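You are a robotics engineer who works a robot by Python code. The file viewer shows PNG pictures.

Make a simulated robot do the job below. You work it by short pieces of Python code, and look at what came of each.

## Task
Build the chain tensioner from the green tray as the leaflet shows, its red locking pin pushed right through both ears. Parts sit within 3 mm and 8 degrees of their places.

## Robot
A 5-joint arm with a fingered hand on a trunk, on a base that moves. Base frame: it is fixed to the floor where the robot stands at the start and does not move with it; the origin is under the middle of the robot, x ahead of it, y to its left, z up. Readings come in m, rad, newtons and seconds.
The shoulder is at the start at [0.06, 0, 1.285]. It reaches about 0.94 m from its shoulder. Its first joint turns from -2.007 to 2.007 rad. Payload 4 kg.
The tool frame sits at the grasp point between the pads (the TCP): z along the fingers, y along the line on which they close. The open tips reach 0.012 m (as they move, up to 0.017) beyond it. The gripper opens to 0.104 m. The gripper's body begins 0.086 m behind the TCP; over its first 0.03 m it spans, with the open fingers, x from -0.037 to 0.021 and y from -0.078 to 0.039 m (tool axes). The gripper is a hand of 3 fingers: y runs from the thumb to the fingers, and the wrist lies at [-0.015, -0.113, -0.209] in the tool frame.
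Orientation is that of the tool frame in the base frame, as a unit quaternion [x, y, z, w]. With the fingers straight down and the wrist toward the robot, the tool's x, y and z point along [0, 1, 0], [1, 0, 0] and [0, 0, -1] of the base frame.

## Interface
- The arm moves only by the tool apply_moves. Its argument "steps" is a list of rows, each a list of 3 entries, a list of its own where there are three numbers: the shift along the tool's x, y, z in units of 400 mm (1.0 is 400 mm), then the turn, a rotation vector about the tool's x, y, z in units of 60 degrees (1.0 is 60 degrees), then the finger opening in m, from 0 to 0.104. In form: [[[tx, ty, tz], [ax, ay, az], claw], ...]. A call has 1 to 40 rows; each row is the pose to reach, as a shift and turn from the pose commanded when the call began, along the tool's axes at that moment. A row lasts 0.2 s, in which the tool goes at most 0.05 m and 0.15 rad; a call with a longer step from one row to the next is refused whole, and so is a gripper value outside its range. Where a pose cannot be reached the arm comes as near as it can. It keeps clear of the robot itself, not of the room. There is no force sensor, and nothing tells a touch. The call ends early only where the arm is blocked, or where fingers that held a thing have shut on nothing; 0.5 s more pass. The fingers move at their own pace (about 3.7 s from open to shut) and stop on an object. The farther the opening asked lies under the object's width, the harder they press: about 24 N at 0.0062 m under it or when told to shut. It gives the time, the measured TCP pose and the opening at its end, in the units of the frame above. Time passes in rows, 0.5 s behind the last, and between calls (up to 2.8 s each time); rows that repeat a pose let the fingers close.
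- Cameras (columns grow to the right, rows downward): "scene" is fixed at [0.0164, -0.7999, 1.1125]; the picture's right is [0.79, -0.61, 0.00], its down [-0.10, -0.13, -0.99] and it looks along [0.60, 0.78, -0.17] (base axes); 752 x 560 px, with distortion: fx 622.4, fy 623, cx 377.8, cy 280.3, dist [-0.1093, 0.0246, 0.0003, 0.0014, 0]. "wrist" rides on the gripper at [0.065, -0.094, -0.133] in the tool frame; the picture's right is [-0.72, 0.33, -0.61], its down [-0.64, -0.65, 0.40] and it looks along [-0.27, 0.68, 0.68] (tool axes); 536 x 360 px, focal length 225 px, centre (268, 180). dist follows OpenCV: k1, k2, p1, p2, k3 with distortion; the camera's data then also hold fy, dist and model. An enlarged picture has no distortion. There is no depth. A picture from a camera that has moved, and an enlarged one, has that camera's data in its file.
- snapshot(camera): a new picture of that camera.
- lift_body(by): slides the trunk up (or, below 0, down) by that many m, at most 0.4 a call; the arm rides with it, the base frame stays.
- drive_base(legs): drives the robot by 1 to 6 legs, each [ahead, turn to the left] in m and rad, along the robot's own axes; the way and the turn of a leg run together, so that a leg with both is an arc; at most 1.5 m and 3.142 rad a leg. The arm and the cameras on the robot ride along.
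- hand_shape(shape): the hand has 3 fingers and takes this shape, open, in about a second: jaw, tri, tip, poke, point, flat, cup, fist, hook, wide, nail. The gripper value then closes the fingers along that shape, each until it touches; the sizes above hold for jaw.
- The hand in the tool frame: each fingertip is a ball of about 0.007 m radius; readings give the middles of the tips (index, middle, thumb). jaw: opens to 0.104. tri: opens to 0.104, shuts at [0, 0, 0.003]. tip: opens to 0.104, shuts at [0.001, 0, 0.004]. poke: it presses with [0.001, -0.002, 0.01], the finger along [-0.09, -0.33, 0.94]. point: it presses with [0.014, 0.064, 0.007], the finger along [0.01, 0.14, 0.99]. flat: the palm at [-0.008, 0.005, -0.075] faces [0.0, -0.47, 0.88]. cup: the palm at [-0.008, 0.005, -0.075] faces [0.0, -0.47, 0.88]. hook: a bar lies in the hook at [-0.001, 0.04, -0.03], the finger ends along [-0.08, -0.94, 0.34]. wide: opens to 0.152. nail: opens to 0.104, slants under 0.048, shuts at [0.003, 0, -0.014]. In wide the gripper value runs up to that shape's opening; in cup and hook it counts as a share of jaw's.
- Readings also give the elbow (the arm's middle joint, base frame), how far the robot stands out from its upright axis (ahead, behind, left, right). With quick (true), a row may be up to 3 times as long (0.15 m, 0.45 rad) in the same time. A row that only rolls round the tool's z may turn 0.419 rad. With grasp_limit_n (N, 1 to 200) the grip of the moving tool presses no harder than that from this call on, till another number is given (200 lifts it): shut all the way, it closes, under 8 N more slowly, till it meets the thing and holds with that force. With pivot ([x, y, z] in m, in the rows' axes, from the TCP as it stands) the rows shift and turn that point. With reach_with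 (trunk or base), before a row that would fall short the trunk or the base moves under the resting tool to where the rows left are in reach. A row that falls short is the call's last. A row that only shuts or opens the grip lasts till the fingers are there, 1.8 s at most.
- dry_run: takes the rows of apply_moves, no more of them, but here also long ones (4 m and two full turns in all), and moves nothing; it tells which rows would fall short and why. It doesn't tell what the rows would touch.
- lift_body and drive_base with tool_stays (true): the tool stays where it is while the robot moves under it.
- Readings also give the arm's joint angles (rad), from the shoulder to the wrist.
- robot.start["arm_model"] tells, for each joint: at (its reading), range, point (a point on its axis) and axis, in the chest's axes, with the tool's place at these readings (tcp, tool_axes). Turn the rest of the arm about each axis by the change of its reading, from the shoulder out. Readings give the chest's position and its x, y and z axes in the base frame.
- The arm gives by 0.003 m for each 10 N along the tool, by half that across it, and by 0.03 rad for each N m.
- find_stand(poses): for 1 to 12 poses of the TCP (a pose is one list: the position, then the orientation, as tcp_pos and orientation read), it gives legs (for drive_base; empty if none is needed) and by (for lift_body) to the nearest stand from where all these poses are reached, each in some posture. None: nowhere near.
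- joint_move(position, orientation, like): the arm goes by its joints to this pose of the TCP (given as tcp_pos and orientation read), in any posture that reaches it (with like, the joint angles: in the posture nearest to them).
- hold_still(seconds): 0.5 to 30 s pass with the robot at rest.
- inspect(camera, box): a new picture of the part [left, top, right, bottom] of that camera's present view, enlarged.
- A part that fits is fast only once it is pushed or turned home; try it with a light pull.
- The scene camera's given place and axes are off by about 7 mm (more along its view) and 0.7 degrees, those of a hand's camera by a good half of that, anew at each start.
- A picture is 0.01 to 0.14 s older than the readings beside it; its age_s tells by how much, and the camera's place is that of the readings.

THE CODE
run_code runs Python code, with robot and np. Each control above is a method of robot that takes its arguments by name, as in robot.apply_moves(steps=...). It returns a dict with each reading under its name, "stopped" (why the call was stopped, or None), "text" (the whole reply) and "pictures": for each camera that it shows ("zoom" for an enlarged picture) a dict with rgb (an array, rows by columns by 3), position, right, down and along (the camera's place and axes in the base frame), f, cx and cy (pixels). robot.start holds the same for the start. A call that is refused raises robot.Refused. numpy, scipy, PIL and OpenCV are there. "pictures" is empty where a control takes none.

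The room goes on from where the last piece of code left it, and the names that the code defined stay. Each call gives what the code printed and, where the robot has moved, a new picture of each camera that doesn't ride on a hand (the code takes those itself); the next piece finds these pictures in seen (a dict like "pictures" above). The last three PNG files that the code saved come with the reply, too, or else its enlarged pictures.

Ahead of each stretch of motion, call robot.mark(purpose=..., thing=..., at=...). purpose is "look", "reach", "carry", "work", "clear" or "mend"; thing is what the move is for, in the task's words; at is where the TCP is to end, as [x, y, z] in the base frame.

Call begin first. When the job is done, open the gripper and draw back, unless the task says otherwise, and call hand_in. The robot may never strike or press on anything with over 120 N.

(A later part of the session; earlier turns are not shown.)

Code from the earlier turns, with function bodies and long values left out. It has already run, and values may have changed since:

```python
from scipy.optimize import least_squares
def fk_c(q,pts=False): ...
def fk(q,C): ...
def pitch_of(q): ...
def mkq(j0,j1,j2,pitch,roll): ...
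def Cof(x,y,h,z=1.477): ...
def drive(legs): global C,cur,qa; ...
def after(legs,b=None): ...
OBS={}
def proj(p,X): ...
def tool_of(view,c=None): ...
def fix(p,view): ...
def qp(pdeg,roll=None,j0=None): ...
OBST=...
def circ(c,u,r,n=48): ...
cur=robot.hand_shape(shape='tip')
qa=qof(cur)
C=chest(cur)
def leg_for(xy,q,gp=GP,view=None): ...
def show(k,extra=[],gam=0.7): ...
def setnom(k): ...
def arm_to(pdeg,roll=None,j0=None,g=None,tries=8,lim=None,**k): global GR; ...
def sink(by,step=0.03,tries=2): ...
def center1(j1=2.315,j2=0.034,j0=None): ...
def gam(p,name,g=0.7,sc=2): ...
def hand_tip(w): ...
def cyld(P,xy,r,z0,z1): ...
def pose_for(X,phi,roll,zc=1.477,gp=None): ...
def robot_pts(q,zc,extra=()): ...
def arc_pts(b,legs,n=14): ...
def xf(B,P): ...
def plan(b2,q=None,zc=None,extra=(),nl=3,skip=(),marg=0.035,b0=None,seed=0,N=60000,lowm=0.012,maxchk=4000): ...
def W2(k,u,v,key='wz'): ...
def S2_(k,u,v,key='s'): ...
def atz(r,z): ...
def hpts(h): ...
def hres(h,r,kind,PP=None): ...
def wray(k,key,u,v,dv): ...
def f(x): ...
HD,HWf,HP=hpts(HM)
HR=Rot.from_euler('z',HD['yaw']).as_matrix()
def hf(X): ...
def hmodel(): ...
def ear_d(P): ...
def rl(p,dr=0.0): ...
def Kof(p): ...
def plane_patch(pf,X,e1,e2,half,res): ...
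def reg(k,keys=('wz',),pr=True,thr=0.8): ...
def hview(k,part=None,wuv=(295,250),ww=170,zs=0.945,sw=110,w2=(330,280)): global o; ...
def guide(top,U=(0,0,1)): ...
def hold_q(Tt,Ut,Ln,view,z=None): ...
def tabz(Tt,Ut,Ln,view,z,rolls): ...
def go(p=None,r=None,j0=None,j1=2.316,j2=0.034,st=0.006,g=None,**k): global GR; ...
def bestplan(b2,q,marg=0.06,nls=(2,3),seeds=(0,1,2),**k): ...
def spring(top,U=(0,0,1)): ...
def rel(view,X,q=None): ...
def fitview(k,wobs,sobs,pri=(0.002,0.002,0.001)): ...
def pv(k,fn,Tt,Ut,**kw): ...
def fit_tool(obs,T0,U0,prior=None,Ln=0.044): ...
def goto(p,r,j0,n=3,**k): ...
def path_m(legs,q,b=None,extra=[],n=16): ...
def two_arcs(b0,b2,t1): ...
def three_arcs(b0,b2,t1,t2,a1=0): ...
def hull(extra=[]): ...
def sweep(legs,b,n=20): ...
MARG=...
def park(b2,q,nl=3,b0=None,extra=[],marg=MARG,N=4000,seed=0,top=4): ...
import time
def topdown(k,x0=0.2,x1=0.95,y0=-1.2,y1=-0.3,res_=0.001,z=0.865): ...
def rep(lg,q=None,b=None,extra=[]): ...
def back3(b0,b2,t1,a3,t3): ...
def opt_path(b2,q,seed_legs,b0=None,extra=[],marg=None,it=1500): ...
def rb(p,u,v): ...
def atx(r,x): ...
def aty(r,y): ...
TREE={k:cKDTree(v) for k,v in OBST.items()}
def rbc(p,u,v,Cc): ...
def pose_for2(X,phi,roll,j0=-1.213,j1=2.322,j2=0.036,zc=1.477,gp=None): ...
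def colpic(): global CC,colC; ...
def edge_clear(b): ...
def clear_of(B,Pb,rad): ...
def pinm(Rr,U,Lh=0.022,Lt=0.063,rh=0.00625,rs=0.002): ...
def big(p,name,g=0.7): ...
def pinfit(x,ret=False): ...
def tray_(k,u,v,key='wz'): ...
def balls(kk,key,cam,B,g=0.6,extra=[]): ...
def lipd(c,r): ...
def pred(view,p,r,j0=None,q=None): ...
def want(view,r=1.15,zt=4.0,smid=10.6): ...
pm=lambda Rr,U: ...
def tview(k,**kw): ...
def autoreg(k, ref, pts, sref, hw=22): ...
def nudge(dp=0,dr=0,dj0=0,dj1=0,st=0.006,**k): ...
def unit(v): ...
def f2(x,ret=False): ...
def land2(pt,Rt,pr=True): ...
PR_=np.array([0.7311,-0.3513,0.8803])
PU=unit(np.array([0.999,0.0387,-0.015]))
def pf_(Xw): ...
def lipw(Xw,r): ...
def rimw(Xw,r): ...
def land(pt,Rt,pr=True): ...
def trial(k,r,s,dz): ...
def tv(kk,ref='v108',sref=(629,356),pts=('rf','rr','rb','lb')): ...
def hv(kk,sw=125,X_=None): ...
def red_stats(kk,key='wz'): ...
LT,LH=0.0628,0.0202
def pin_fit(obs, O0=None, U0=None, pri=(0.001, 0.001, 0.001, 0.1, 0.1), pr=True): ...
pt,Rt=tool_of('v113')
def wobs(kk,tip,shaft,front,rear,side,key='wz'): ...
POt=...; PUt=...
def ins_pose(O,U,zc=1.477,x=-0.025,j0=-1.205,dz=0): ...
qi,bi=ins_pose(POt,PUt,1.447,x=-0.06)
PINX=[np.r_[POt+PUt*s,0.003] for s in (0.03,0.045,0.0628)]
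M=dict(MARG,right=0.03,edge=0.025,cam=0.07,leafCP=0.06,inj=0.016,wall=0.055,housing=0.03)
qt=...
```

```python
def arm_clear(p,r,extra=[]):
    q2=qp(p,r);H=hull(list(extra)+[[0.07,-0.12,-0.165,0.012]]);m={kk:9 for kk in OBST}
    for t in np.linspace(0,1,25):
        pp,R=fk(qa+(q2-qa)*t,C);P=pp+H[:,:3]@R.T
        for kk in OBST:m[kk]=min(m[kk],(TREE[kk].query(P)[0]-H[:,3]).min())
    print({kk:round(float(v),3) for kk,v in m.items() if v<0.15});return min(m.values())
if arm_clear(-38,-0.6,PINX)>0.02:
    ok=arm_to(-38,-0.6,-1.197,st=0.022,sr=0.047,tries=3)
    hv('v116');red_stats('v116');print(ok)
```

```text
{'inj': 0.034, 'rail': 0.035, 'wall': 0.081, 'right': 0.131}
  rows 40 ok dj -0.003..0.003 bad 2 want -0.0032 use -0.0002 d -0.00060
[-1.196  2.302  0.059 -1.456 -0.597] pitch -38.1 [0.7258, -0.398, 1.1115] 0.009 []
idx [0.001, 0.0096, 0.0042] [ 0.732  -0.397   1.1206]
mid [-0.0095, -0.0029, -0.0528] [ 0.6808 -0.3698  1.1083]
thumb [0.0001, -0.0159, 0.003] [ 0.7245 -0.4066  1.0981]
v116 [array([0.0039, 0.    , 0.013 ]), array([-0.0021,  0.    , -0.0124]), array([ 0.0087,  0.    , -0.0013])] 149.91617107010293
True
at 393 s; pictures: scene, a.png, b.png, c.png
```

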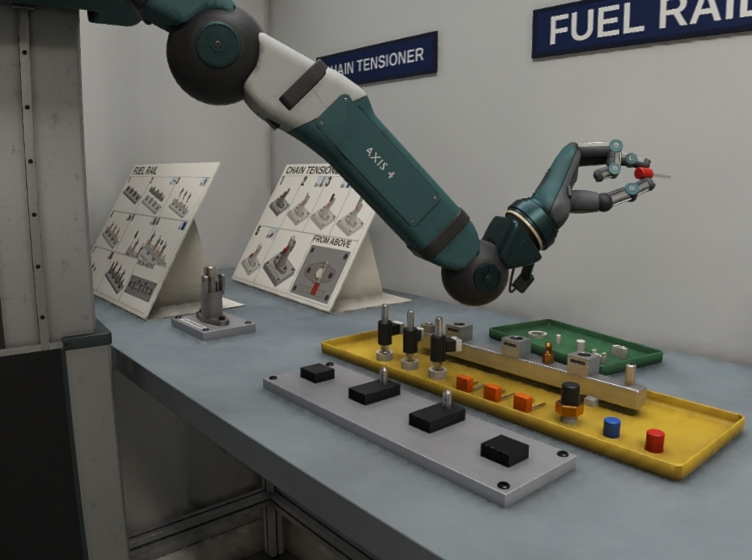

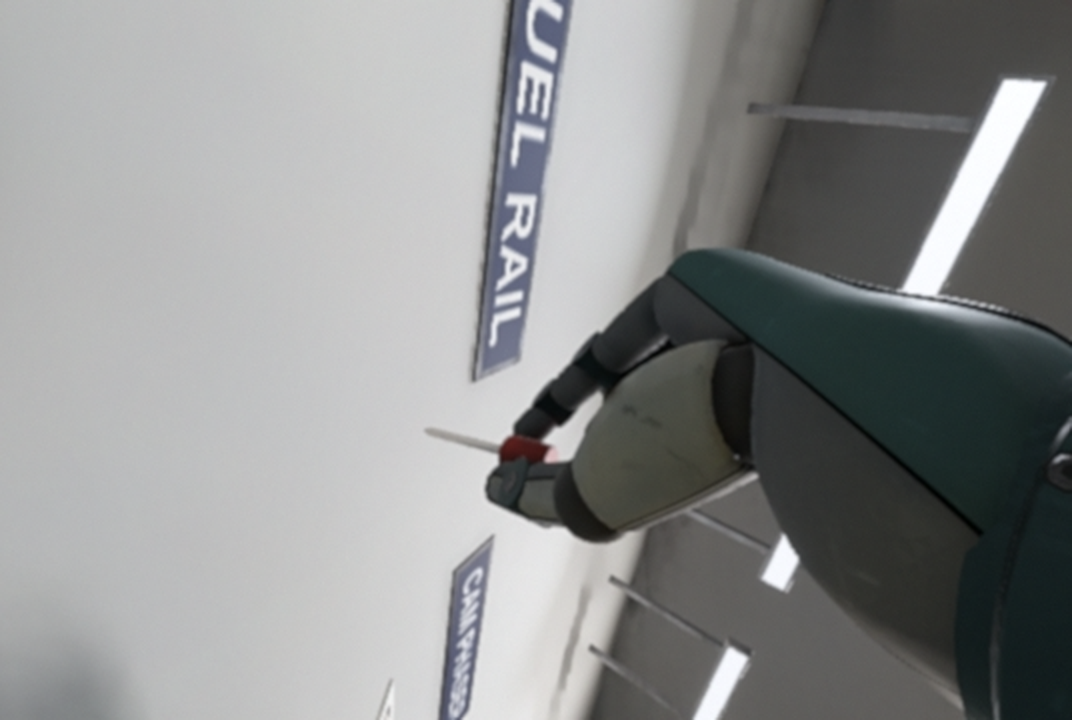

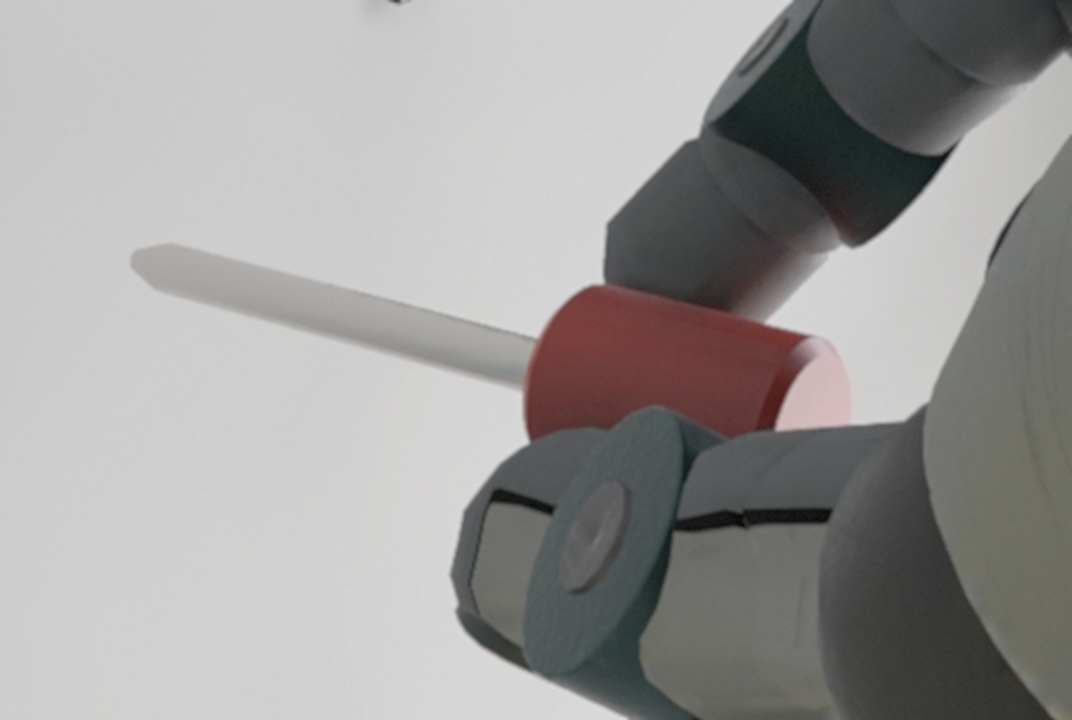

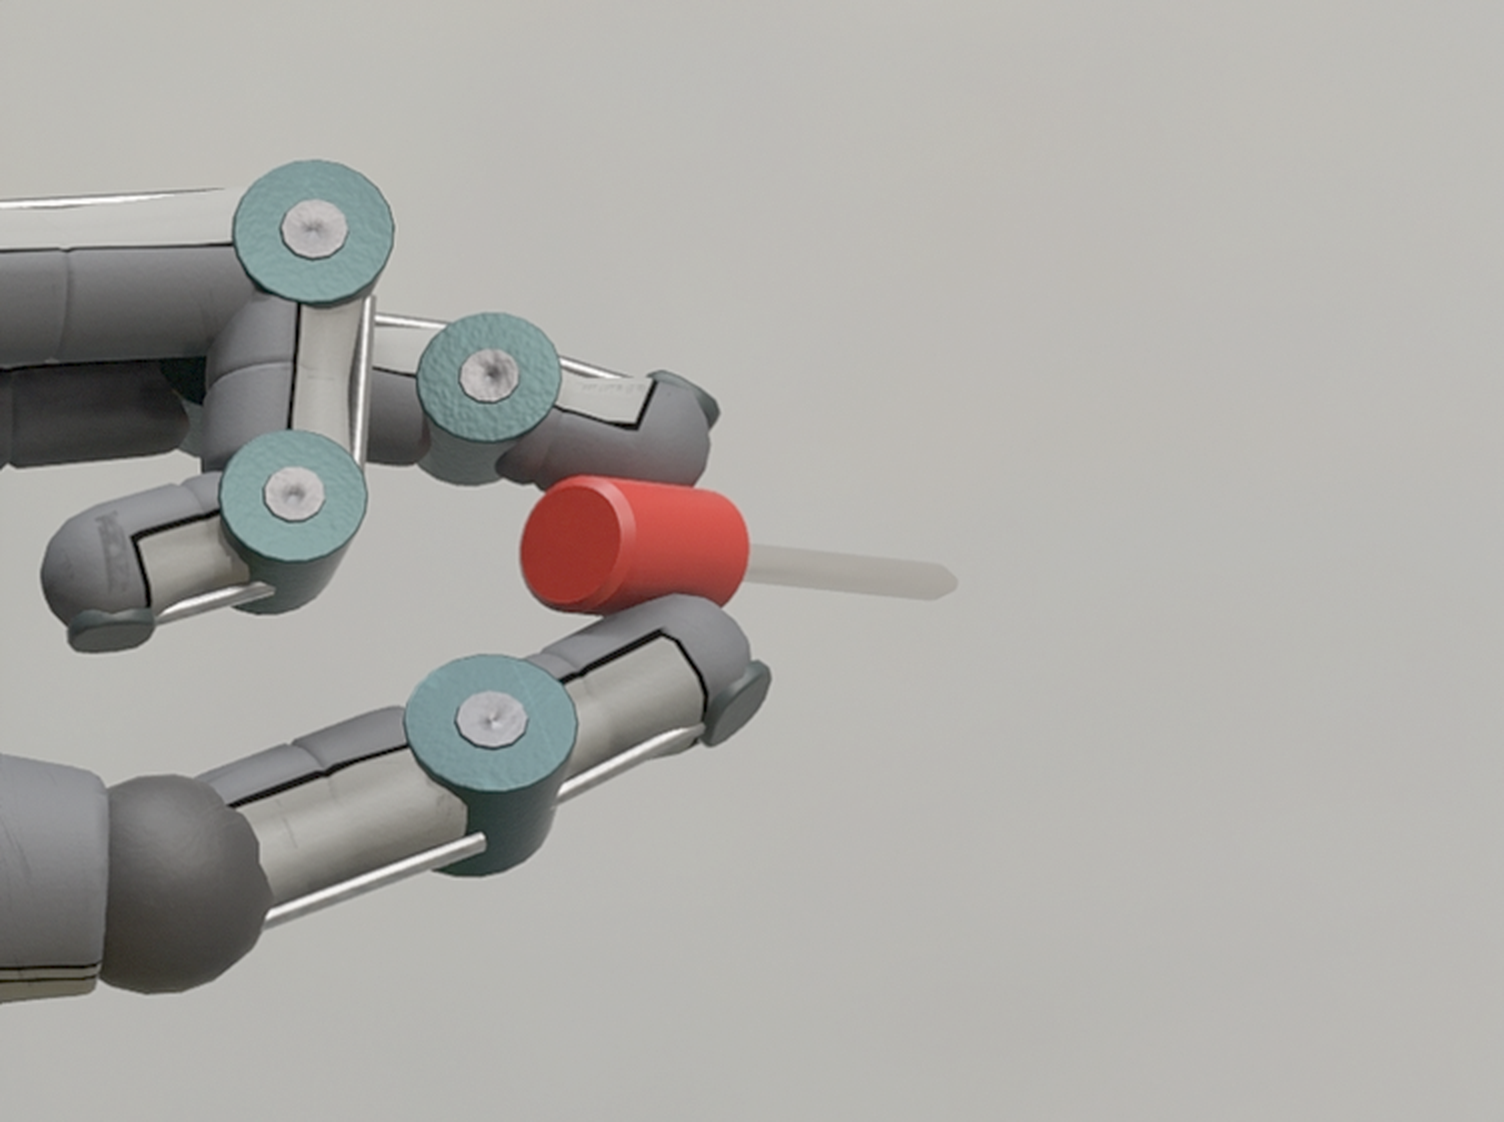

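```python
if arm_clear(-38,-2.8,PINX)>0.02:
    ok=arm_to(-38,-2.8,-1.197,st=0.022,sr=0.056,tries=3)
    hv('v117');red_stats('v117');print(ok)
```

```text
{'inj': 0.035, 'rail': 0.019, 'wall': 0.138, 'right': 0.132}
at 393 s; pictures: none, as the robot has not moved
```

```python
if arm_clear(-41,-2.8,PINX)>0.017:
    ok=arm_to(-41,-2.8,-1.197,st=0.022,sr=0.056,tries=3)
    hv('v117');red_stats('v117');print(ok)
```

```text
{'inj': 0.035, 'rail': 0.02, 'wall': 0.138, 'right': 0.133}
  rows 40 ok dj -0.003..0.002 bad 0 want -0.0008 use -0.0005 d -0.00060
[-1.197  2.311  0.042 -1.499 -2.801] pitch -41.1 [0.6735, -0.3948, 1.1737] 0.009 []
idx [0.001, 0.0096, 0.0042] [ 0.6824 -0.3994  1.1748]
mid [-0.0095, -0.0029, -0.0528] [ 0.6644 -0.372   1.1254]
thumb [0.0001, -0.0159, 0.003] [ 0.6575 -0.395   1.1783]
v117 [array([0.0044, 0.    , 0.0124]), array([-0.0078,  0.    , -0.0108]), array([ 0.0088,  0.    , -0.0012])] 173.64476965137536
True
at 401 s; pictures: scene, a.png, b.png, c.png
```

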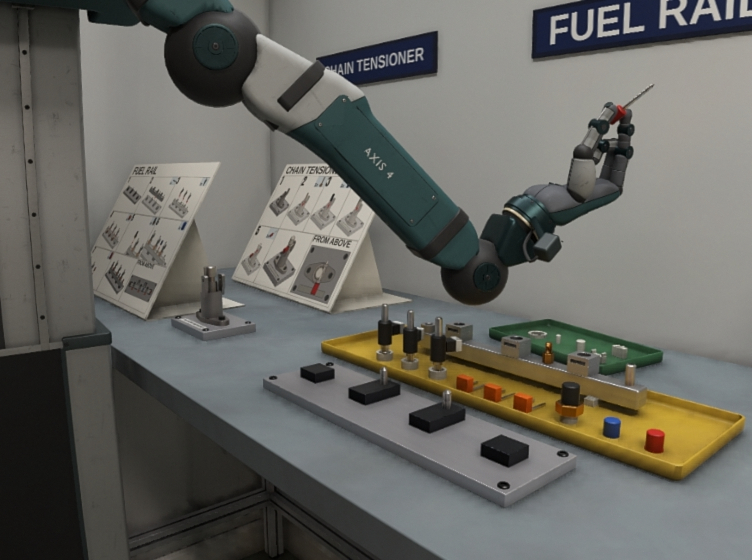

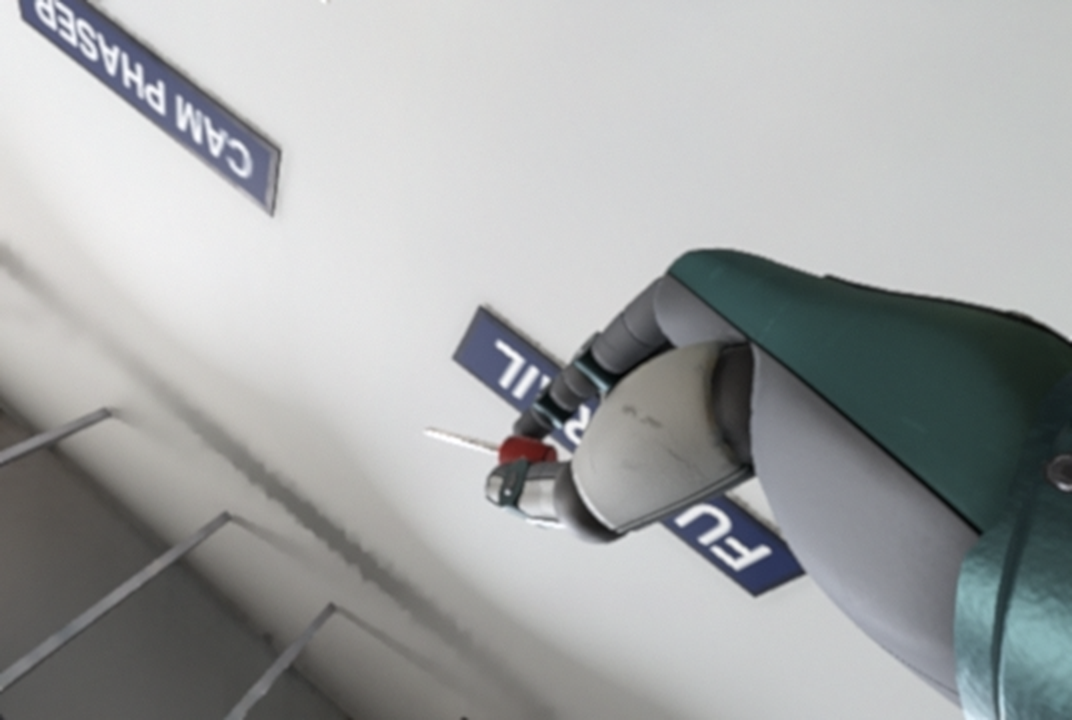

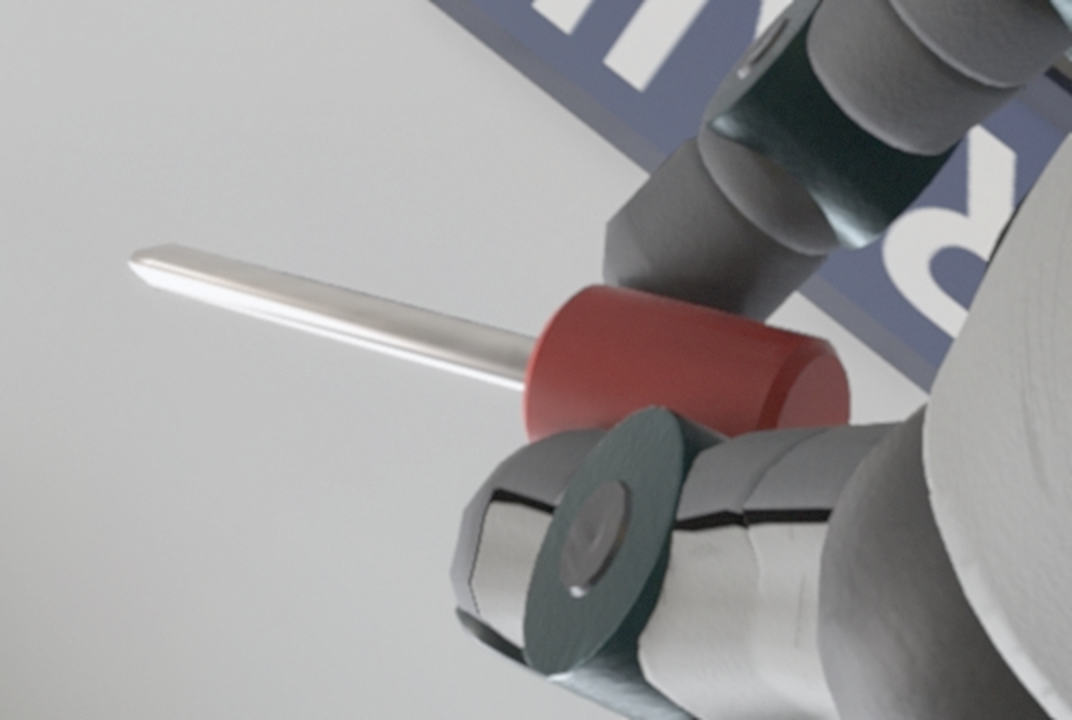

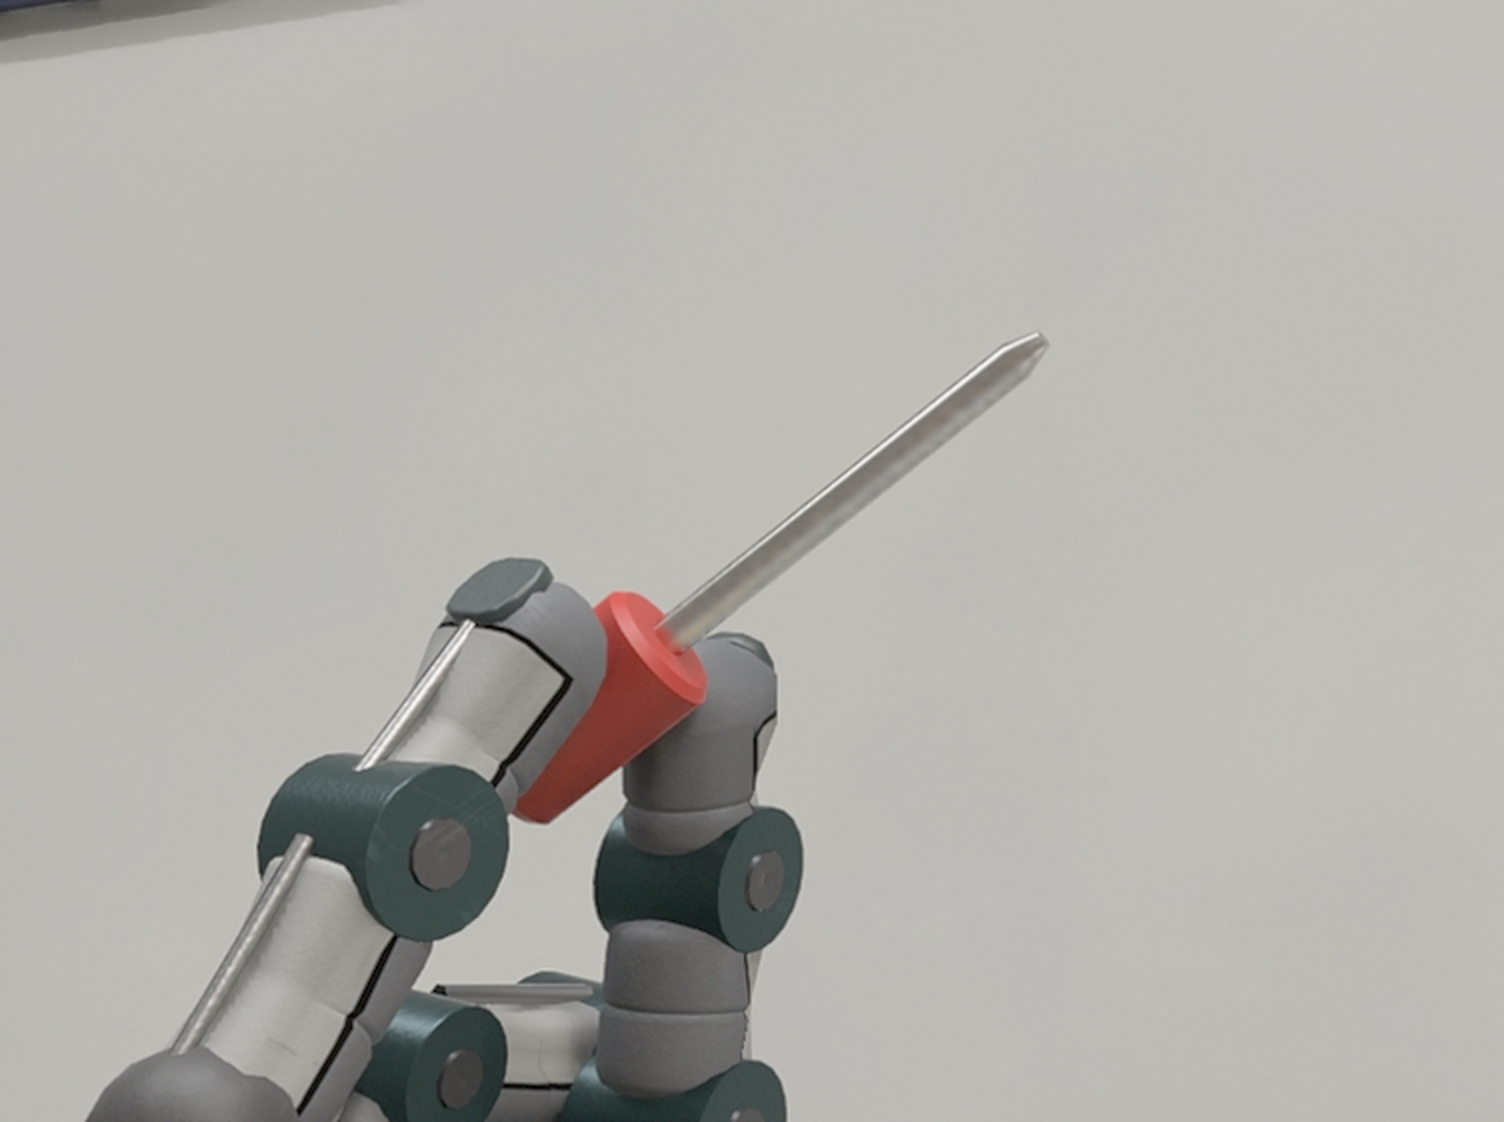

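```python
def trays(obs):
    out=[]
    for kk,key,u,v,kind,s,rad in obs:
        pt,Rt=tool_of(kk);oo,d=(S2_ if key[0]=='s' else W2)(kk,u,v,key);out.append((Rt.T@(oo-pt),unit(Rt.T@d)))
    return out
def rs_(O,U,oo,d,kind,s,rad):
    if kind=='c':return list(np.cross(O+U*s-oo,d))
    if kind=='s':n=np.cross(d,U);return [abs((O-oo)@n)/np.linalg.norm(n)-rad]
    return [np.linalg.norm(np.cross(circ(O+U*s,U,rad,1440)-oo,d),axis=1).min()]
ob=wobs('v116',(135,261),[(200,249),(200,301),(500,328),(500,382)],[(595,285),(524,400)],[(851,400),(826,353),(776,428)],[(730,314)])
ob+=[('v116','s',954,581,'c',LT,0),('v116','s',570,544,'c',0,0),('v116','s',770,546,'s',0,.0019),('v116','s',770,585,'s',0,.0019),('v116','s',920,561,'s',0,.0019),('v116','s',920,599,'s',0,.0019),('v116','s',660,484,'s',0,.0069),('v116','s',750,548,'r',LH-.001,.0069)]
ob+=[('v117','s',1043,338,'c',LT,0),('v117','s',669,640,'c',LH,0),('v117','s',700,588,'s',0,.0019),('v117','s',728,617,'s',0,.0019),('v117','s',980,362,'s',0,.0019),('v117','s',1006,395,'s',0,.0019),('v117','s',630,757,'s',0,.0069)]
R_=trays(ob);e1=unit(np.cross([0,1,0],PUt));e2=np.cross(PUt,e1)
def f3(x,ret=False):
    U=unit(PUt+x[3]*e1+x[4]*e2);O=POt+PUt*.013+x[:3]-U*.013;r=[]
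    for (oo,d),(kk,key,u,v,kind,s,rad) in zip(R_,ob):
        off=0 if key!='s' else (x[5:8] if kk=='v116' else x[8:11])
        r+=rs_(O+off,U,oo,d,kind,s+(x[11] if s==LT else x[12] if s>0.015 else 0),rad+(x[13] if rad==0.0019 else x[14] if rad>0.005 else 0))
    if ret:return O,U
    return np.r_[np.array(r)/0.0001,x[:3]/0.001,x[5:11]/0.0015,x[11:]/0.001]
s_=least_squares(f3,np.zeros(15),x_scale=1e-3);O,U=f3(s_.x,True);print((s_.fun*0.1).round(2),s_.x[5:]);print(O+U*.013,O+U*(LT+s_.x[11]),U)
POt,PUt=O,U
qi,bi=ins_pose(POt,PUt,1.447,x=-0.06);print(qi,np.degrees(pitch_of(qi)),bi)
M=dict(M,leafFR=0.08,leafCT=0.08,wall=0.08,housing=0.05,edge=0.027)
LL=[opt_path(bi,qa,sd,extra=PINX,it=900) for sd in ([[0.45,-0.3],[0.0,1.2],[-0.35,0.3]],[[0.3,-0.3],[0.2,1.4],[-0.4,0.0]],[[0.36,0.2],[0.1,1.3],[-0.52,-0.3]])]
```

```text
[ 0.15 -0.02  0.04  0.1  -0.09 -0.04 -0.1   0.14  0.    0.03  0.03  0.03  0.08 -0.04 -0.08  0.19  0.01 -0.01 -0.01 -0.1   0.16 -0.04  0.07  0.17  0.03 -0.01
 -0.01  0.04 -0.02 -0.01 -0.11 -0.01 -0.01  0.02  0.03 -0.09  0.01  0.02  0.02  0.01 -0.17  0.1  -0.01  0.04  0.07 -0.02  0.03  0.01 -0.01] [ 0.0001 -0.0025  0.0015 -0.0001  0.0006  0.0011 -0.0002  0.0003  0.0001 -0.0001]
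[-0.0015 -0.0001  0.004 ] [0.0269 0.006  0.0441] [0.573  0.1239 0.8102]
[-1.205   2.314   0.038  -0.5501 -2.7934] 13.242734714825568 [-0.2968 -0.3835 -0.4025]
cost 1.96 [[0.2622, 0.0672], [0.2991, 1.4983], [-0.5849, -0.368]] {'leafFR': 0.148, 'leafCT': 0.076, 'inj': 0.037, 'rail': 0.048, 'housing': 0.11, 'wall': 0.091, 'cam': 0.36, 'right': 0.04, 'lwall': 0.36, 'leafCP': 0.06, 'edge': 0.028, 'basewall': 0.413} base box [-0.3  -0.51 -1.6 ] [ 0.27 -0.06 -0.03]
cost 1.96 [[0.2616, 0.0695], [0.2986, 1.5035], [-0.5853, -0.3755]] {'leafFR': 0.145, 'leafCT': 0.076, 'inj': 0.037, 'rail': 0.048, 'housing': 0.109, 'wall': 0.091, 'cam': 0.36, 'right': 0.04, 'lwall': 0.36, 'leafCP': 0.06, 'edge': 0.028, 'basewall': 0.413} base box [-0.3  -0.51 -1.6 ] [ 0.27 -0.06 -0.03]
cost 1.83 [[0.3493, 0.2618], [0.1394, 1.3662], [-0.5246, -0.4304]] {'leafFR': 0.08, 'leafCT': 0.09, 'inj': 0.037, 'rail': 0.051, 'housing': 0.085, 'wall': 0.08, 'cam': 0.36, 'right': 0.041, 'lwall': 0.36, 'leafCP': 0.06, 'edge': 0.028, 'basewall': 0.413} base box [-0.3  -0.48 -1.6 ] [ 0.21 -0.06  0.03]
at 401 s; pictures: none, as the robot has not moved
```

```python
LEGP=np.array([[x,y] for x in np.arange(0.30,0.7,0.04) for y in (-0.65,-0.71,-0.77)])
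_co2=clear_of
def clear_of(B,Pb,rad):
    m,P=_co2(B,Pb,rad);c,s=np.cos(B[:,2:3]),np.sin(B[:,2:3]);dx,dy=LEGP[:,0]-B[:,:1],LEGP[:,1]-B[:,1:2]
    qx,qy=np.abs(c*dx+s*dy)-0.286,np.abs(-s*dx+c*dy)-0.326
    m['leg']=(np.hypot(np.maximum(qx,0),np.maximum(qy,0))+np.minimum(np.maximum(qx,qy),0)).min();return m,P
M=dict(M,leg=0.03)
LL=[opt_path(bi,qa,sd,extra=PINX,it=900) for sd in ([[0.45,-0.3],[0.0,1.2],[-0.35,0.3]],[[0.42,0.0],[0.0,1.4],[-0.4,-0.2]],LL[2])]
```

```text
cost 3.37 [[0.5662, -0.8754], [-0.0499, 1.454], [-0.1815, 0.6189]] {'leafFR': 0.254, 'leafCT': 0.36, 'inj': 0.037, 'rail': 0.068, 'housing': 0.179, 'wall': 0.197, 'cam': 0.071, 'right': 0.026, 'lwall': 0.36, 'leafCP': 0.144, 'edge': 0.023, 'basewall': 0.413, 'leg': 0.049} base box [-0.3  -0.55 -2.48] [ 0.08 -0.06 -0.4 ]
cost 4.28 [[0.393, -0.6355], [0.0585, 2.0304], [-0.2723, -0.1974]] {'leafFR': 0.158, 'leafCT': 0.238, 'inj': 0.037, 'rail': 0.068, 'housing': 0.107, 'wall': 0.197, 'cam': 0.07, 'right': 0.024, 'lwall': 0.36, 'leafCP': 0.14, 'edge': 0.023, 'basewall': 0.413, 'leg': -0.012} base box [-0.3  -0.46 -2.24] [ 0.08 -0.06 -0.21]
cost 11.13 [[0.4398, 0.3393], [-0.0643, 1.2996], [-0.3959, -0.4414]] {'leafFR': 0.075, 'leafCT': 0.127, 'inj': 0.032, 'rail': 0.05, 'housing': 0.071, 'wall': 0.073, 'cam': 0.36, 'right': 0.04, 'lwall': 0.36, 'leafCP': 0.024, 'edge': 0.024, 'basewall': 0.413, 'leg': -0.083} base box [-0.3  -0.49 -1.6 ] [ 0.14 -0.06  0.04]
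at 401 s; pictures: none, as the robot has not moved
```

```python
for kk in OBS:
    try:
        pf=fix(OBS[kk]['w'],kk)
        for z in (0.2,0.6):
            Xq=np.array([0.35,-0.71,z]);uv=proj(pf,Xq)
            if (Xq-pf['position'])@pf['along']>0 and 0<uv[0]<536 and 0<uv[1]<360:print(kk,z,uv,pf['position'])
    except Exception as e:pass
M=dict(M,edge=0.024,right=0.025)
LL=[opt_path(bi,qa,sd,extra=PINX,it=1600) for sd in ([[0.25,-0.2],[-0.15,1.0],[0.1,-1.5],[0.0,1.9]],[[0.3,-0.4],[-0.1,1.2],[-0.15,-1.0],[0.1,1.3]],[[-0.2,0.5],[0,-1.2],[0.5,0],[0,1.9]],[[0.25,-0.3],[0.2,-0.5],[0,1.6],[-0.15,0.4]],[[0.3,-0.35],[0,1.6],[-0.35,-0.6],[0.1,0.5]])]
```

```text
v27 0.2 [463.7381 344.1261] [ 0.2781 -0.2337  1.0126]
v28 0.2 [460.5988 341.0357] [ 0.2793 -0.233   1.0137]
v29 0.2 [425.6126 309.6856] [ 0.247  -0.2294  1.0135]
v29 0.6 [476.9505 223.4743] [ 0.247  -0.2294  1.0135]
v30 0.2 [429.6091 312.5634] [ 0.247  -0.2301  1.014 ]
v30 0.6 [479.9743 224.941 ] [ 0.247  -0.2301  1.014 ]
v31 0.2 [465.8122 351.9485] [ 0.269  -0.2208  1.0141]
v32 0.2 [452.3696 341.0199] [ 0.271  -0.2258  1.0117]
v32 0.6 [529.5597 256.8897] [ 0.271  -0.2258  1.0117]
v33 0.2 [451.9396 339.7906] [ 0.2705 -0.226   1.0105]
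v33 0.6 [528.7678 255.3726] [ 0.2705 -0.226   1.0105]
v34 0.2 [500.5758 329.1429] [ 0.2709 -0.2288  1.0276]
v103 0.2 [535.5381 356.2076] [ 0.6412 -0.2828  1.017 ]
v104 0.2 [528.6257 354.1107] [ 0.6406 -0.2836  1.0148]
v105 0.2 [532.3145 357.5811] [ 0.6405 -0.2836  1.0157]
v106 0.2 [531.5916 357.7116] [ 0.6401 -0.2844  1.0168]
cost 2.93 [[0.4779, -0.7456], [0.1185, 0.1799], [-0.0849, 1.0713], [-0.1688, 0.6919]] {'leafFR': 0.254, 'leafCT': 0.36, 'inj': 0.037, 'rail': 0.068, 'housing': 0.18, 'wall': 0.197, 'cam': 0.067, 'right': 0.02, 'lwall': 0.36, 'leafCP': 0.145, 'edge': 0.023, 'basewall': 0.413, 'leg': 0.053} base box [-0.3  -0.58 -2.35] [ 0.08 -0.06 -0.4 ]
cost 3.04 [[0.5367, -0.7364], [0.1428, 0.2585], [-0.1977, 0.997], [-0.1216, 0.6784]] {'leafFR': 0.254, 'leafCT': 0.36, 'inj': 0.037, 'rail': 0.068, 'housing': 0.182, 'wall': 0.197, 'cam': 0.096, 'right': 0.019, 'lwall': 0.36, 'leafCP': 0.14, 'edge': 0.025, 'basewall': 0.413, 'leg': 0.042} base box [-0.3  -0.65 -2.34] [ 0.08 -0.06 -0.4 ]
cost 12.42 [[-0.2835, 0.4754], [0.1371, -1.2853], [0.4495, 0.0665], [0.1994, 1.9409]] {'leafFR': 0.091, 'leafCT': -0.004, 'inj': 0.028, 'rail': 0.057, 'housing': 0.096, 'wall': 0.133, 'cam': -0.014, 'right': 0.136, 'lwall': 0.36, 'leafCP': 0.247, 'edge': 0.026, 'basewall': 0.06, 'leg': 0.3} base box [-0.36 -0.38 -2.41] [ 0.08  0.22 -0.4 ]
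cost 3.10 [[0.3307, -0.4996], [0.1985, -0.3538], [-0.0222, 1.5795], [-0.1981, 0.4715]] {'leafFR': 0.254, 'leafCT': 0.357, 'inj': 0.037, 'rail': 0.068, 'housing': 0.177, 'wall': 0.197, 'cam': 0.07, 'right': 0.015, 'lwall': 0.36, 'leafCP': 0.143, 'edge': 0.024, 'basewall': 0.413, 'leg': 0.031} base box [-0.3  -0.52 -2.45] [ 0.08 -0.06 -0.4 ]
cost 4.87 [[0.3438, -0.384], [-0.0095, 2.0595], [-0.2946, -0.1434], [-0.0001, -0.3346]] {'leafFR': 0.065, 'leafCT': 0.164, 'inj': 0.024, 'rail': 0.068, 'housing': 0.067, 'wall': 0.191, 'cam': 0.206, 'right': 0.039, 'lwall': 0.36, 'leafCP': 0.1, 'edge': 0.026, 'basewall': 0.413, 'leg': -0.017} base box [-0.3  -0.39 -1.98] [ 0.08 -0.06  0.08]
at 401 s; pictures: none, as the robot has not moved
```

```python
LEGP=np.array([[x,y] for x in np.arange(0.325,0.7,0.04) for y in (-0.635,-0.71,-0.78)])
pq,Rq,Jq=fk_c(qa,True);ARM=[np.r_[Rq.T@(Jq[2]*(1-t)+Jq[3]*t-pq),0.055-0.015*t] for t in np.linspace(0,0.85,6)]
M=dict(M,edge=0.016,cam=0.04,leg=0.025,leafFR=0.06,housing=0.045)
LL=[opt_path(bi,qa,sd,extra=PINX+ARM,it=1400) for sd in ([[0.3,-0.68],[0,2.3],[-0.27,-0.4]],[[0.32,-0.65],[0,2.0],[-0.27,-0.1]],[[0.3,-0.68],[0,2.4],[-0.27,0],[0,-0.5]],[[0.25,-0.5],[-0.2,1.7],[-0.2,-0.5],[0.2,0.5]])]
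```

```text
cost 3.07 [[0.326, -0.5795], [0.123, 2.1729], [-0.3282, -0.3959]] {'leafFR': 0.109, 'leafCT': 0.198, 'inj': 0.032, 'rail': 0.068, 'housing': 0.094, 'wall': 0.197, 'cam': 0.04, 'right': 0.039, 'lwall': 0.345, 'leafCP': 0.127, 'edge': 0.022, 'basewall': 0.413, 'leg': 0.009} base box [-0.3  -0.45 -2.18] [ 0.08 -0.06 -0.01]
cost 2.90 [[0.2812, -0.6599], [0.2269, 2.0321], [-0.3558, -0.1747]] {'leafFR': 0.182, 'leafCT': 0.206, 'inj': 0.035, 'rail': 0.068, 'housing': 0.12, 'wall': 0.197, 'cam': 0.04, 'right': 0.039, 'lwall': 0.345, 'leafCP': 0.135, 'edge': 0.018, 'basewall': 0.413, 'leg': 0.004} base box [-0.3  -0.49 -2.26] [ 0.08 -0.06 -0.23]
cost 3.06 [[0.3382, -0.5511], [0.0022, 2.467], [-0.0686, -0.0297], [-0.2138, -0.6888]] {'leafFR': 0.072, 'leafCT': 0.181, 'inj': 0.033, 'rail': 0.068, 'housing': 0.071, 'wall': 0.197, 'cam': 0.041, 'right': 0.039, 'lwall': 0.331, 'leafCP': 0.129, 'edge': 0.023, 'basewall': 0.413, 'leg': 0.003} base box [-0.3  -0.41 -2.15] [ 0.08 -0.06  0.32]
cost 4.31 [[0.3227, -0.2597], [-0.0316, 2.3079], [-0.2769, -0.6261], [-0.0356, -0.2246]] {'leafFR': 0.035, 'leafCT': 0.136, 'inj': 0.025, 'rail': 0.062, 'housing': 0.046, 'wall': 0.168, 'cam': 0.163, 'right': 0.039, 'lwall': 0.301, 'leafCP': 0.085, 'edge': 0.028, 'basewall': 0.413, 'leg': -0.016} base box [-0.3  -0.4  -1.86] [ 0.08 -0.06  0.45]
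at 401 s; pictures: none, as the robot has not moved
```

```python
M=dict(M,edge=0.02,cam=0.05,leg=0.025)
t=time.time()
LL=[opt_path(bi,qa,sd,extra=PINX+ARM,it=1400) for sd in ([[0.28,-0.5],[-0.08,1.6],[-0.45,-0.9],[0.35,1.0]],[[0.28,-0.5],[0,1.8],[-0.42,-1.0],[0.25,0.9]],[[0.29,-0.5],[0,2.1],[-0.36,-0.9],[0.1,0.5]],[[0.2,-0.3],[-0.1,1.2],[-0.5,-1.0],[0.6,1.3]])];print(time.time()-t)
```

```text
cost 8.30 [[0.6294, -1.2048], [0.369, 1.2499], [-0.5552, -0.5555], [0.1147, 1.7079]] {'leafFR': 0.254, 'leafCT': 0.345, 'inj': 0.037, 'rail': 0.068, 'housing': 0.189, 'wall': 0.197, 'cam': -0.033, 'right': 0.04, 'lwall': 0.345, 'leafCP': 0.149, 'edge': 0.021, 'basewall': 0.413, 'leg': 0.078} base box [-0.47 -0.82 -2.8 ] [ 0.08 -0.06 -0.4 ]
cost 3.84 [[0.3154, -0.3661], [-0.0001, 2.0316], [-0.3086, 0.0083], [-0.0, -0.4764]] {'leafFR': 0.043, 'leafCT': 0.148, 'inj': 0.023, 'rail': 0.068, 'housing': 0.052, 'wall': 0.181, 'cam': 0.133, 'right': 0.039, 'lwall': 0.345, 'leafCP': 0.102, 'edge': 0.026, 'basewall': 0.413, 'leg': -0.003} base box [-0.3  -0.38 -1.97] [ 0.08 -0.06  0.07]
cost 3.05 [[0.335, -0.5267], [-0.0129, 2.256], [-0.2737, -0.1148], [0.0, -0.4171]] {'leafFR': 0.065, 'leafCT': 0.172, 'inj': 0.027, 'rail': 0.068, 'housing': 0.064, 'wall': 0.197, 'cam': 0.053, 'right': 0.038, 'lwall': 0.345, 'leafCP': 0.124, 'edge': 0.023, 'basewall': 0.413, 'leg': 0.006} base box [-0.3  -0.38 -2.13] [ 0.08 -0.06  0.13]
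cost 8.38 [[0.6345, -1.2488], [0.3162, 0.7542], [-0.3148, -0.629], [-0.1622, 2.3211]] {'leafFR': 0.254, 'leafCT': 0.345, 'inj': 0.037, 'rail': 0.068, 'housing': 0.186, 'wall': 0.197, 'cam': -0.029, 'right': 0.04, 'lwall': 0.345, 'leafCP': 0.151, 'edge': 0.021, 'basewall': 0.413, 'leg': 0.081} base box [-0.53 -0.72 -2.85] [ 0.08 -0.06 -0.4 ]
10.57013201713562
at 401 s; pictures: none, as the robot has not moved
```

```python
M=dict(M,edge=0.018,cam=0.012,leg=0.025)
LT3=opt_path(bi,qa,[[0.326,-0.62],[0.123,2.1729],[-0.3282,-0.3959]],extra=PINX+ARM,it=1400)
drive(LT3[:1])
if not cur['stopped']:
    b1=np.array(cur['robot x, y, heading']);lg=two_arcs(b1,bi,bi[2]-b1[2]-LT3[2][1]);rep(lg,extra=PINX+ARM)
    w=robot.snapshot(camera='wrist')['pictures']['wrist'];big(w,'a.png')
```

```text
cost 2.88 [[0.3485, -0.6047], [0.074, 2.2797], [-0.2976, -0.4776]] {'leafFR': 0.111, 'leafCT': 0.208, 'inj': 0.037, 'rail': 0.068, 'housing': 0.095, 'wall': 0.197, 'cam': 0.012, 'right': 0.038, 'lwall': 0.345, 'leafCP': 0.133, 'edge': 0.022, 'basewall': 0.413, 'leg': 0.013} base box [-0.3  -0.43 -2.2 ] [ 0.08 -0.06  0.08]
drive [-0.0415, -0.3811, -2.203] [-1.199  2.313  0.038 -1.497 -2.8  ] [0.2632, -1.0, 1.1741] [] dt 2.8
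[[0.0703, 2.2781], [-0.2891, -0.4776]] {'leafFR': 0.113, 'leafCT': 0.211, 'inj': 0.047, 'rail': 0.107, 'housing': 0.096, 'wall': 0.235, 'cam': 0.008, 'right': 0.038, 'lwall': 0.345, 'leafCP': 0.139, 'edge': 0.111, 'basewall': 0.614, 'leg': 0.015} base box [-0.3  -0.43 -2.2 ] [-0.01 -0.38  0.08]
at 404 s; pictures: scene, a.png
```

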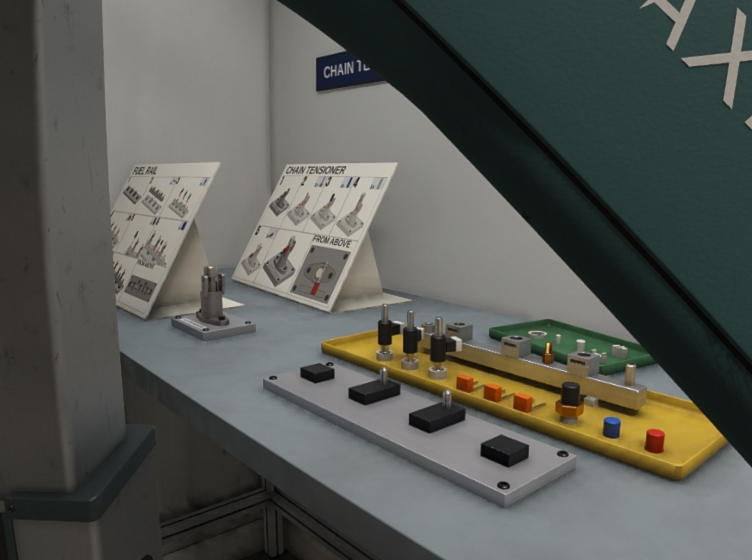

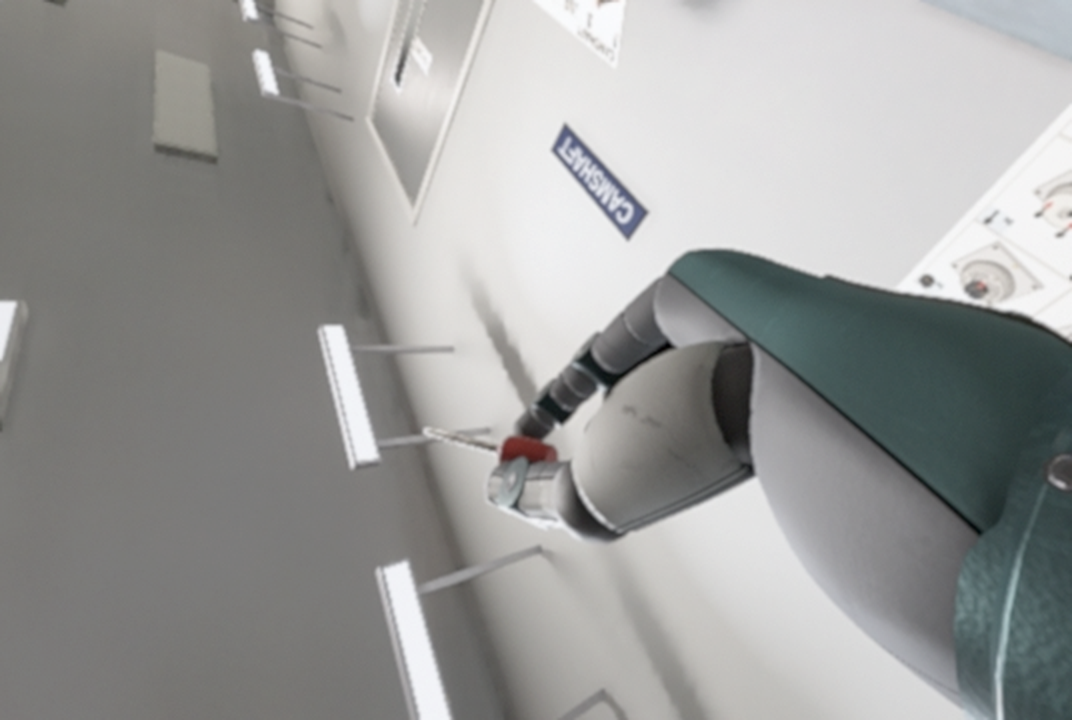

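```python
def approach_base(O,U,zc,x,j0=-1.205,xpar=0.015):
    q,b=ins_pose(O,U,zc,x=xpar,j0=j0);tip=lambda b:(lambda a:a[0]+a[1]@(O+U*LT))(fk(q,Cof(*b,zc)))
    for xx in np.linspace(xpar,x,12)[1:]:
        lg=least_squares(lambda l:(tip(after([l],b))-HWf(xx,-0.0093,0.9422))[:2],[0,0]).x;b=after([lg],b)
    return q,b
qi,bi=approach_base(POt,PUt,1.447,-0.05);print(bi)
lg=two_arcs(b1,bi,2.2);rep(lg,extra=PINX+ARM)
lg=two_arcs(b1,bi,2.0);rep(lg,extra=PINX+ARM)
lg=two_arcs(b1,bi,1.8);rep(lg,extra=PINX+ARM)
lg=two_arcs(b1,bi,1.6);rep(lg,extra=PINX+ARM)
```

```text
[-0.3245 -0.3299 -0.4828]
[[0.03, 2.2], [-0.3057, -0.4798]] {'leafFR': 0.103, 'leafCT': 0.201, 'inj': 0.044, 'rail': 0.107, 'housing': 0.089, 'wall': 0.233, 'cam': 0.008, 'right': 0.038, 'lwall': 0.345, 'leafCP': 0.139, 'edge': 0.111, 'basewall': 0.551, 'leg': 0.019} base box [-0.32 -0.4  -2.2 ] [-0.03 -0.33 -0.  ]
[[0.0736, 2.0], [-0.3252, -0.2798]] {'leafFR': 0.127, 'leafCT': 0.214, 'inj': 0.043, 'rail': 0.107, 'housing': 0.098, 'wall': 0.236, 'cam': 0.008, 'right': 0.038, 'lwall': 0.345, 'leafCP': 0.138, 'edge': 0.111, 'basewall': 0.551, 'leg': 0.011} base box [-0.32 -0.44 -2.2 ] [-0.02 -0.33 -0.2 ]
[[0.1138, 1.8], [-0.3423, -0.0798]] {'leafFR': 0.217, 'leafCT': 0.226, 'inj': 0.048, 'rail': 0.108, 'housing': 0.134, 'wall': 0.238, 'cam': 0.008, 'right': 0.038, 'lwall': 0.345, 'leafCP': 0.136, 'edge': 0.111, 'basewall': 0.551, 'leg': -0.002} base box [-0.32 -0.48 -2.2 ] [-0.02 -0.33 -0.4 ]
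[[0.1506, 1.6], [-0.3571, 0.1202]] {'leafFR': 0.235, 'leafCT': 0.284, 'inj': 0.053, 'rail': 0.109, 'housing': 0.154, 'wall': 0.241, 'cam': 0.008, 'right': 0.036, 'lwall': 0.345, 'leafCP': 0.134, 'edge': 0.111, 'basewall': 0.551, 'leg': -0.011} base box [-0.32 -0.51 -2.2 ] [-0.02 -0.33 -0.48]
at 404 s; pictures: none, as the robot has not moved
```

```python
lg=two_arcs(b1,bi,2.2)
drive(lg[:1])
if not cur['stopped']:
    b1=np.array(cur['robot x, y, heading'])
    tip=lambda b:(lambda a:a[0]+a[1]@(POt+PUt*LT))(fk(qi,Cof(*b,1.447)))
    l2=least_squares(lambda l:np.r_[(tip(after([l],b1))-tip(bi))[:2],0.3*(after([l],b1)[2]-bi[2])],lg[1]);print(l2.x,l2.fun);rep([l2.x],extra=PINX+ARM)
    drive([l2.x])
    if not cur['stopped']:hv('v118')
```

```text
drive [-0.0248, -0.4045, 0.005] [-1.197  2.309  0.045 -1.499 -2.8  ] [0.2972, 0.2098, 1.1727] [] dt 5.5
[-0.3104 -0.4854] [-0.0001 -0.0005  0.0007]
[[-0.3104, -0.4854]] {'leafFR': 0.144, 'leafCT': 0.329, 'inj': 0.287, 'rail': 0.343, 'housing': 0.092, 'wall': 0.345, 'cam': 0.345, 'right': 0.345, 'lwall': 0.345, 'leafCP': 0.345, 'edge': 0.333, 'basewall': 0.554, 'leg': 0.062} base box [-0.32 -0.4  -0.48] [-0.02 -0.33  0.  ]
drive [-0.3151, -0.3278, -0.475] [-1.197  2.302  0.058 -1.506 -2.8  ] [0.2498, 0.059, 1.1738] [] dt 2.3
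idx [0.001, 0.0096, 0.0042] [0.2571 0.0653 1.174 ]
mid [-0.0095, -0.0029, -0.0528] [0.2247 0.0609 1.1245]
thumb [0.0001, -0.0159, 0.003] [0.2424 0.0447 1.1775]
at 412 s; pictures: scene, a.png, b.png, c.png
```

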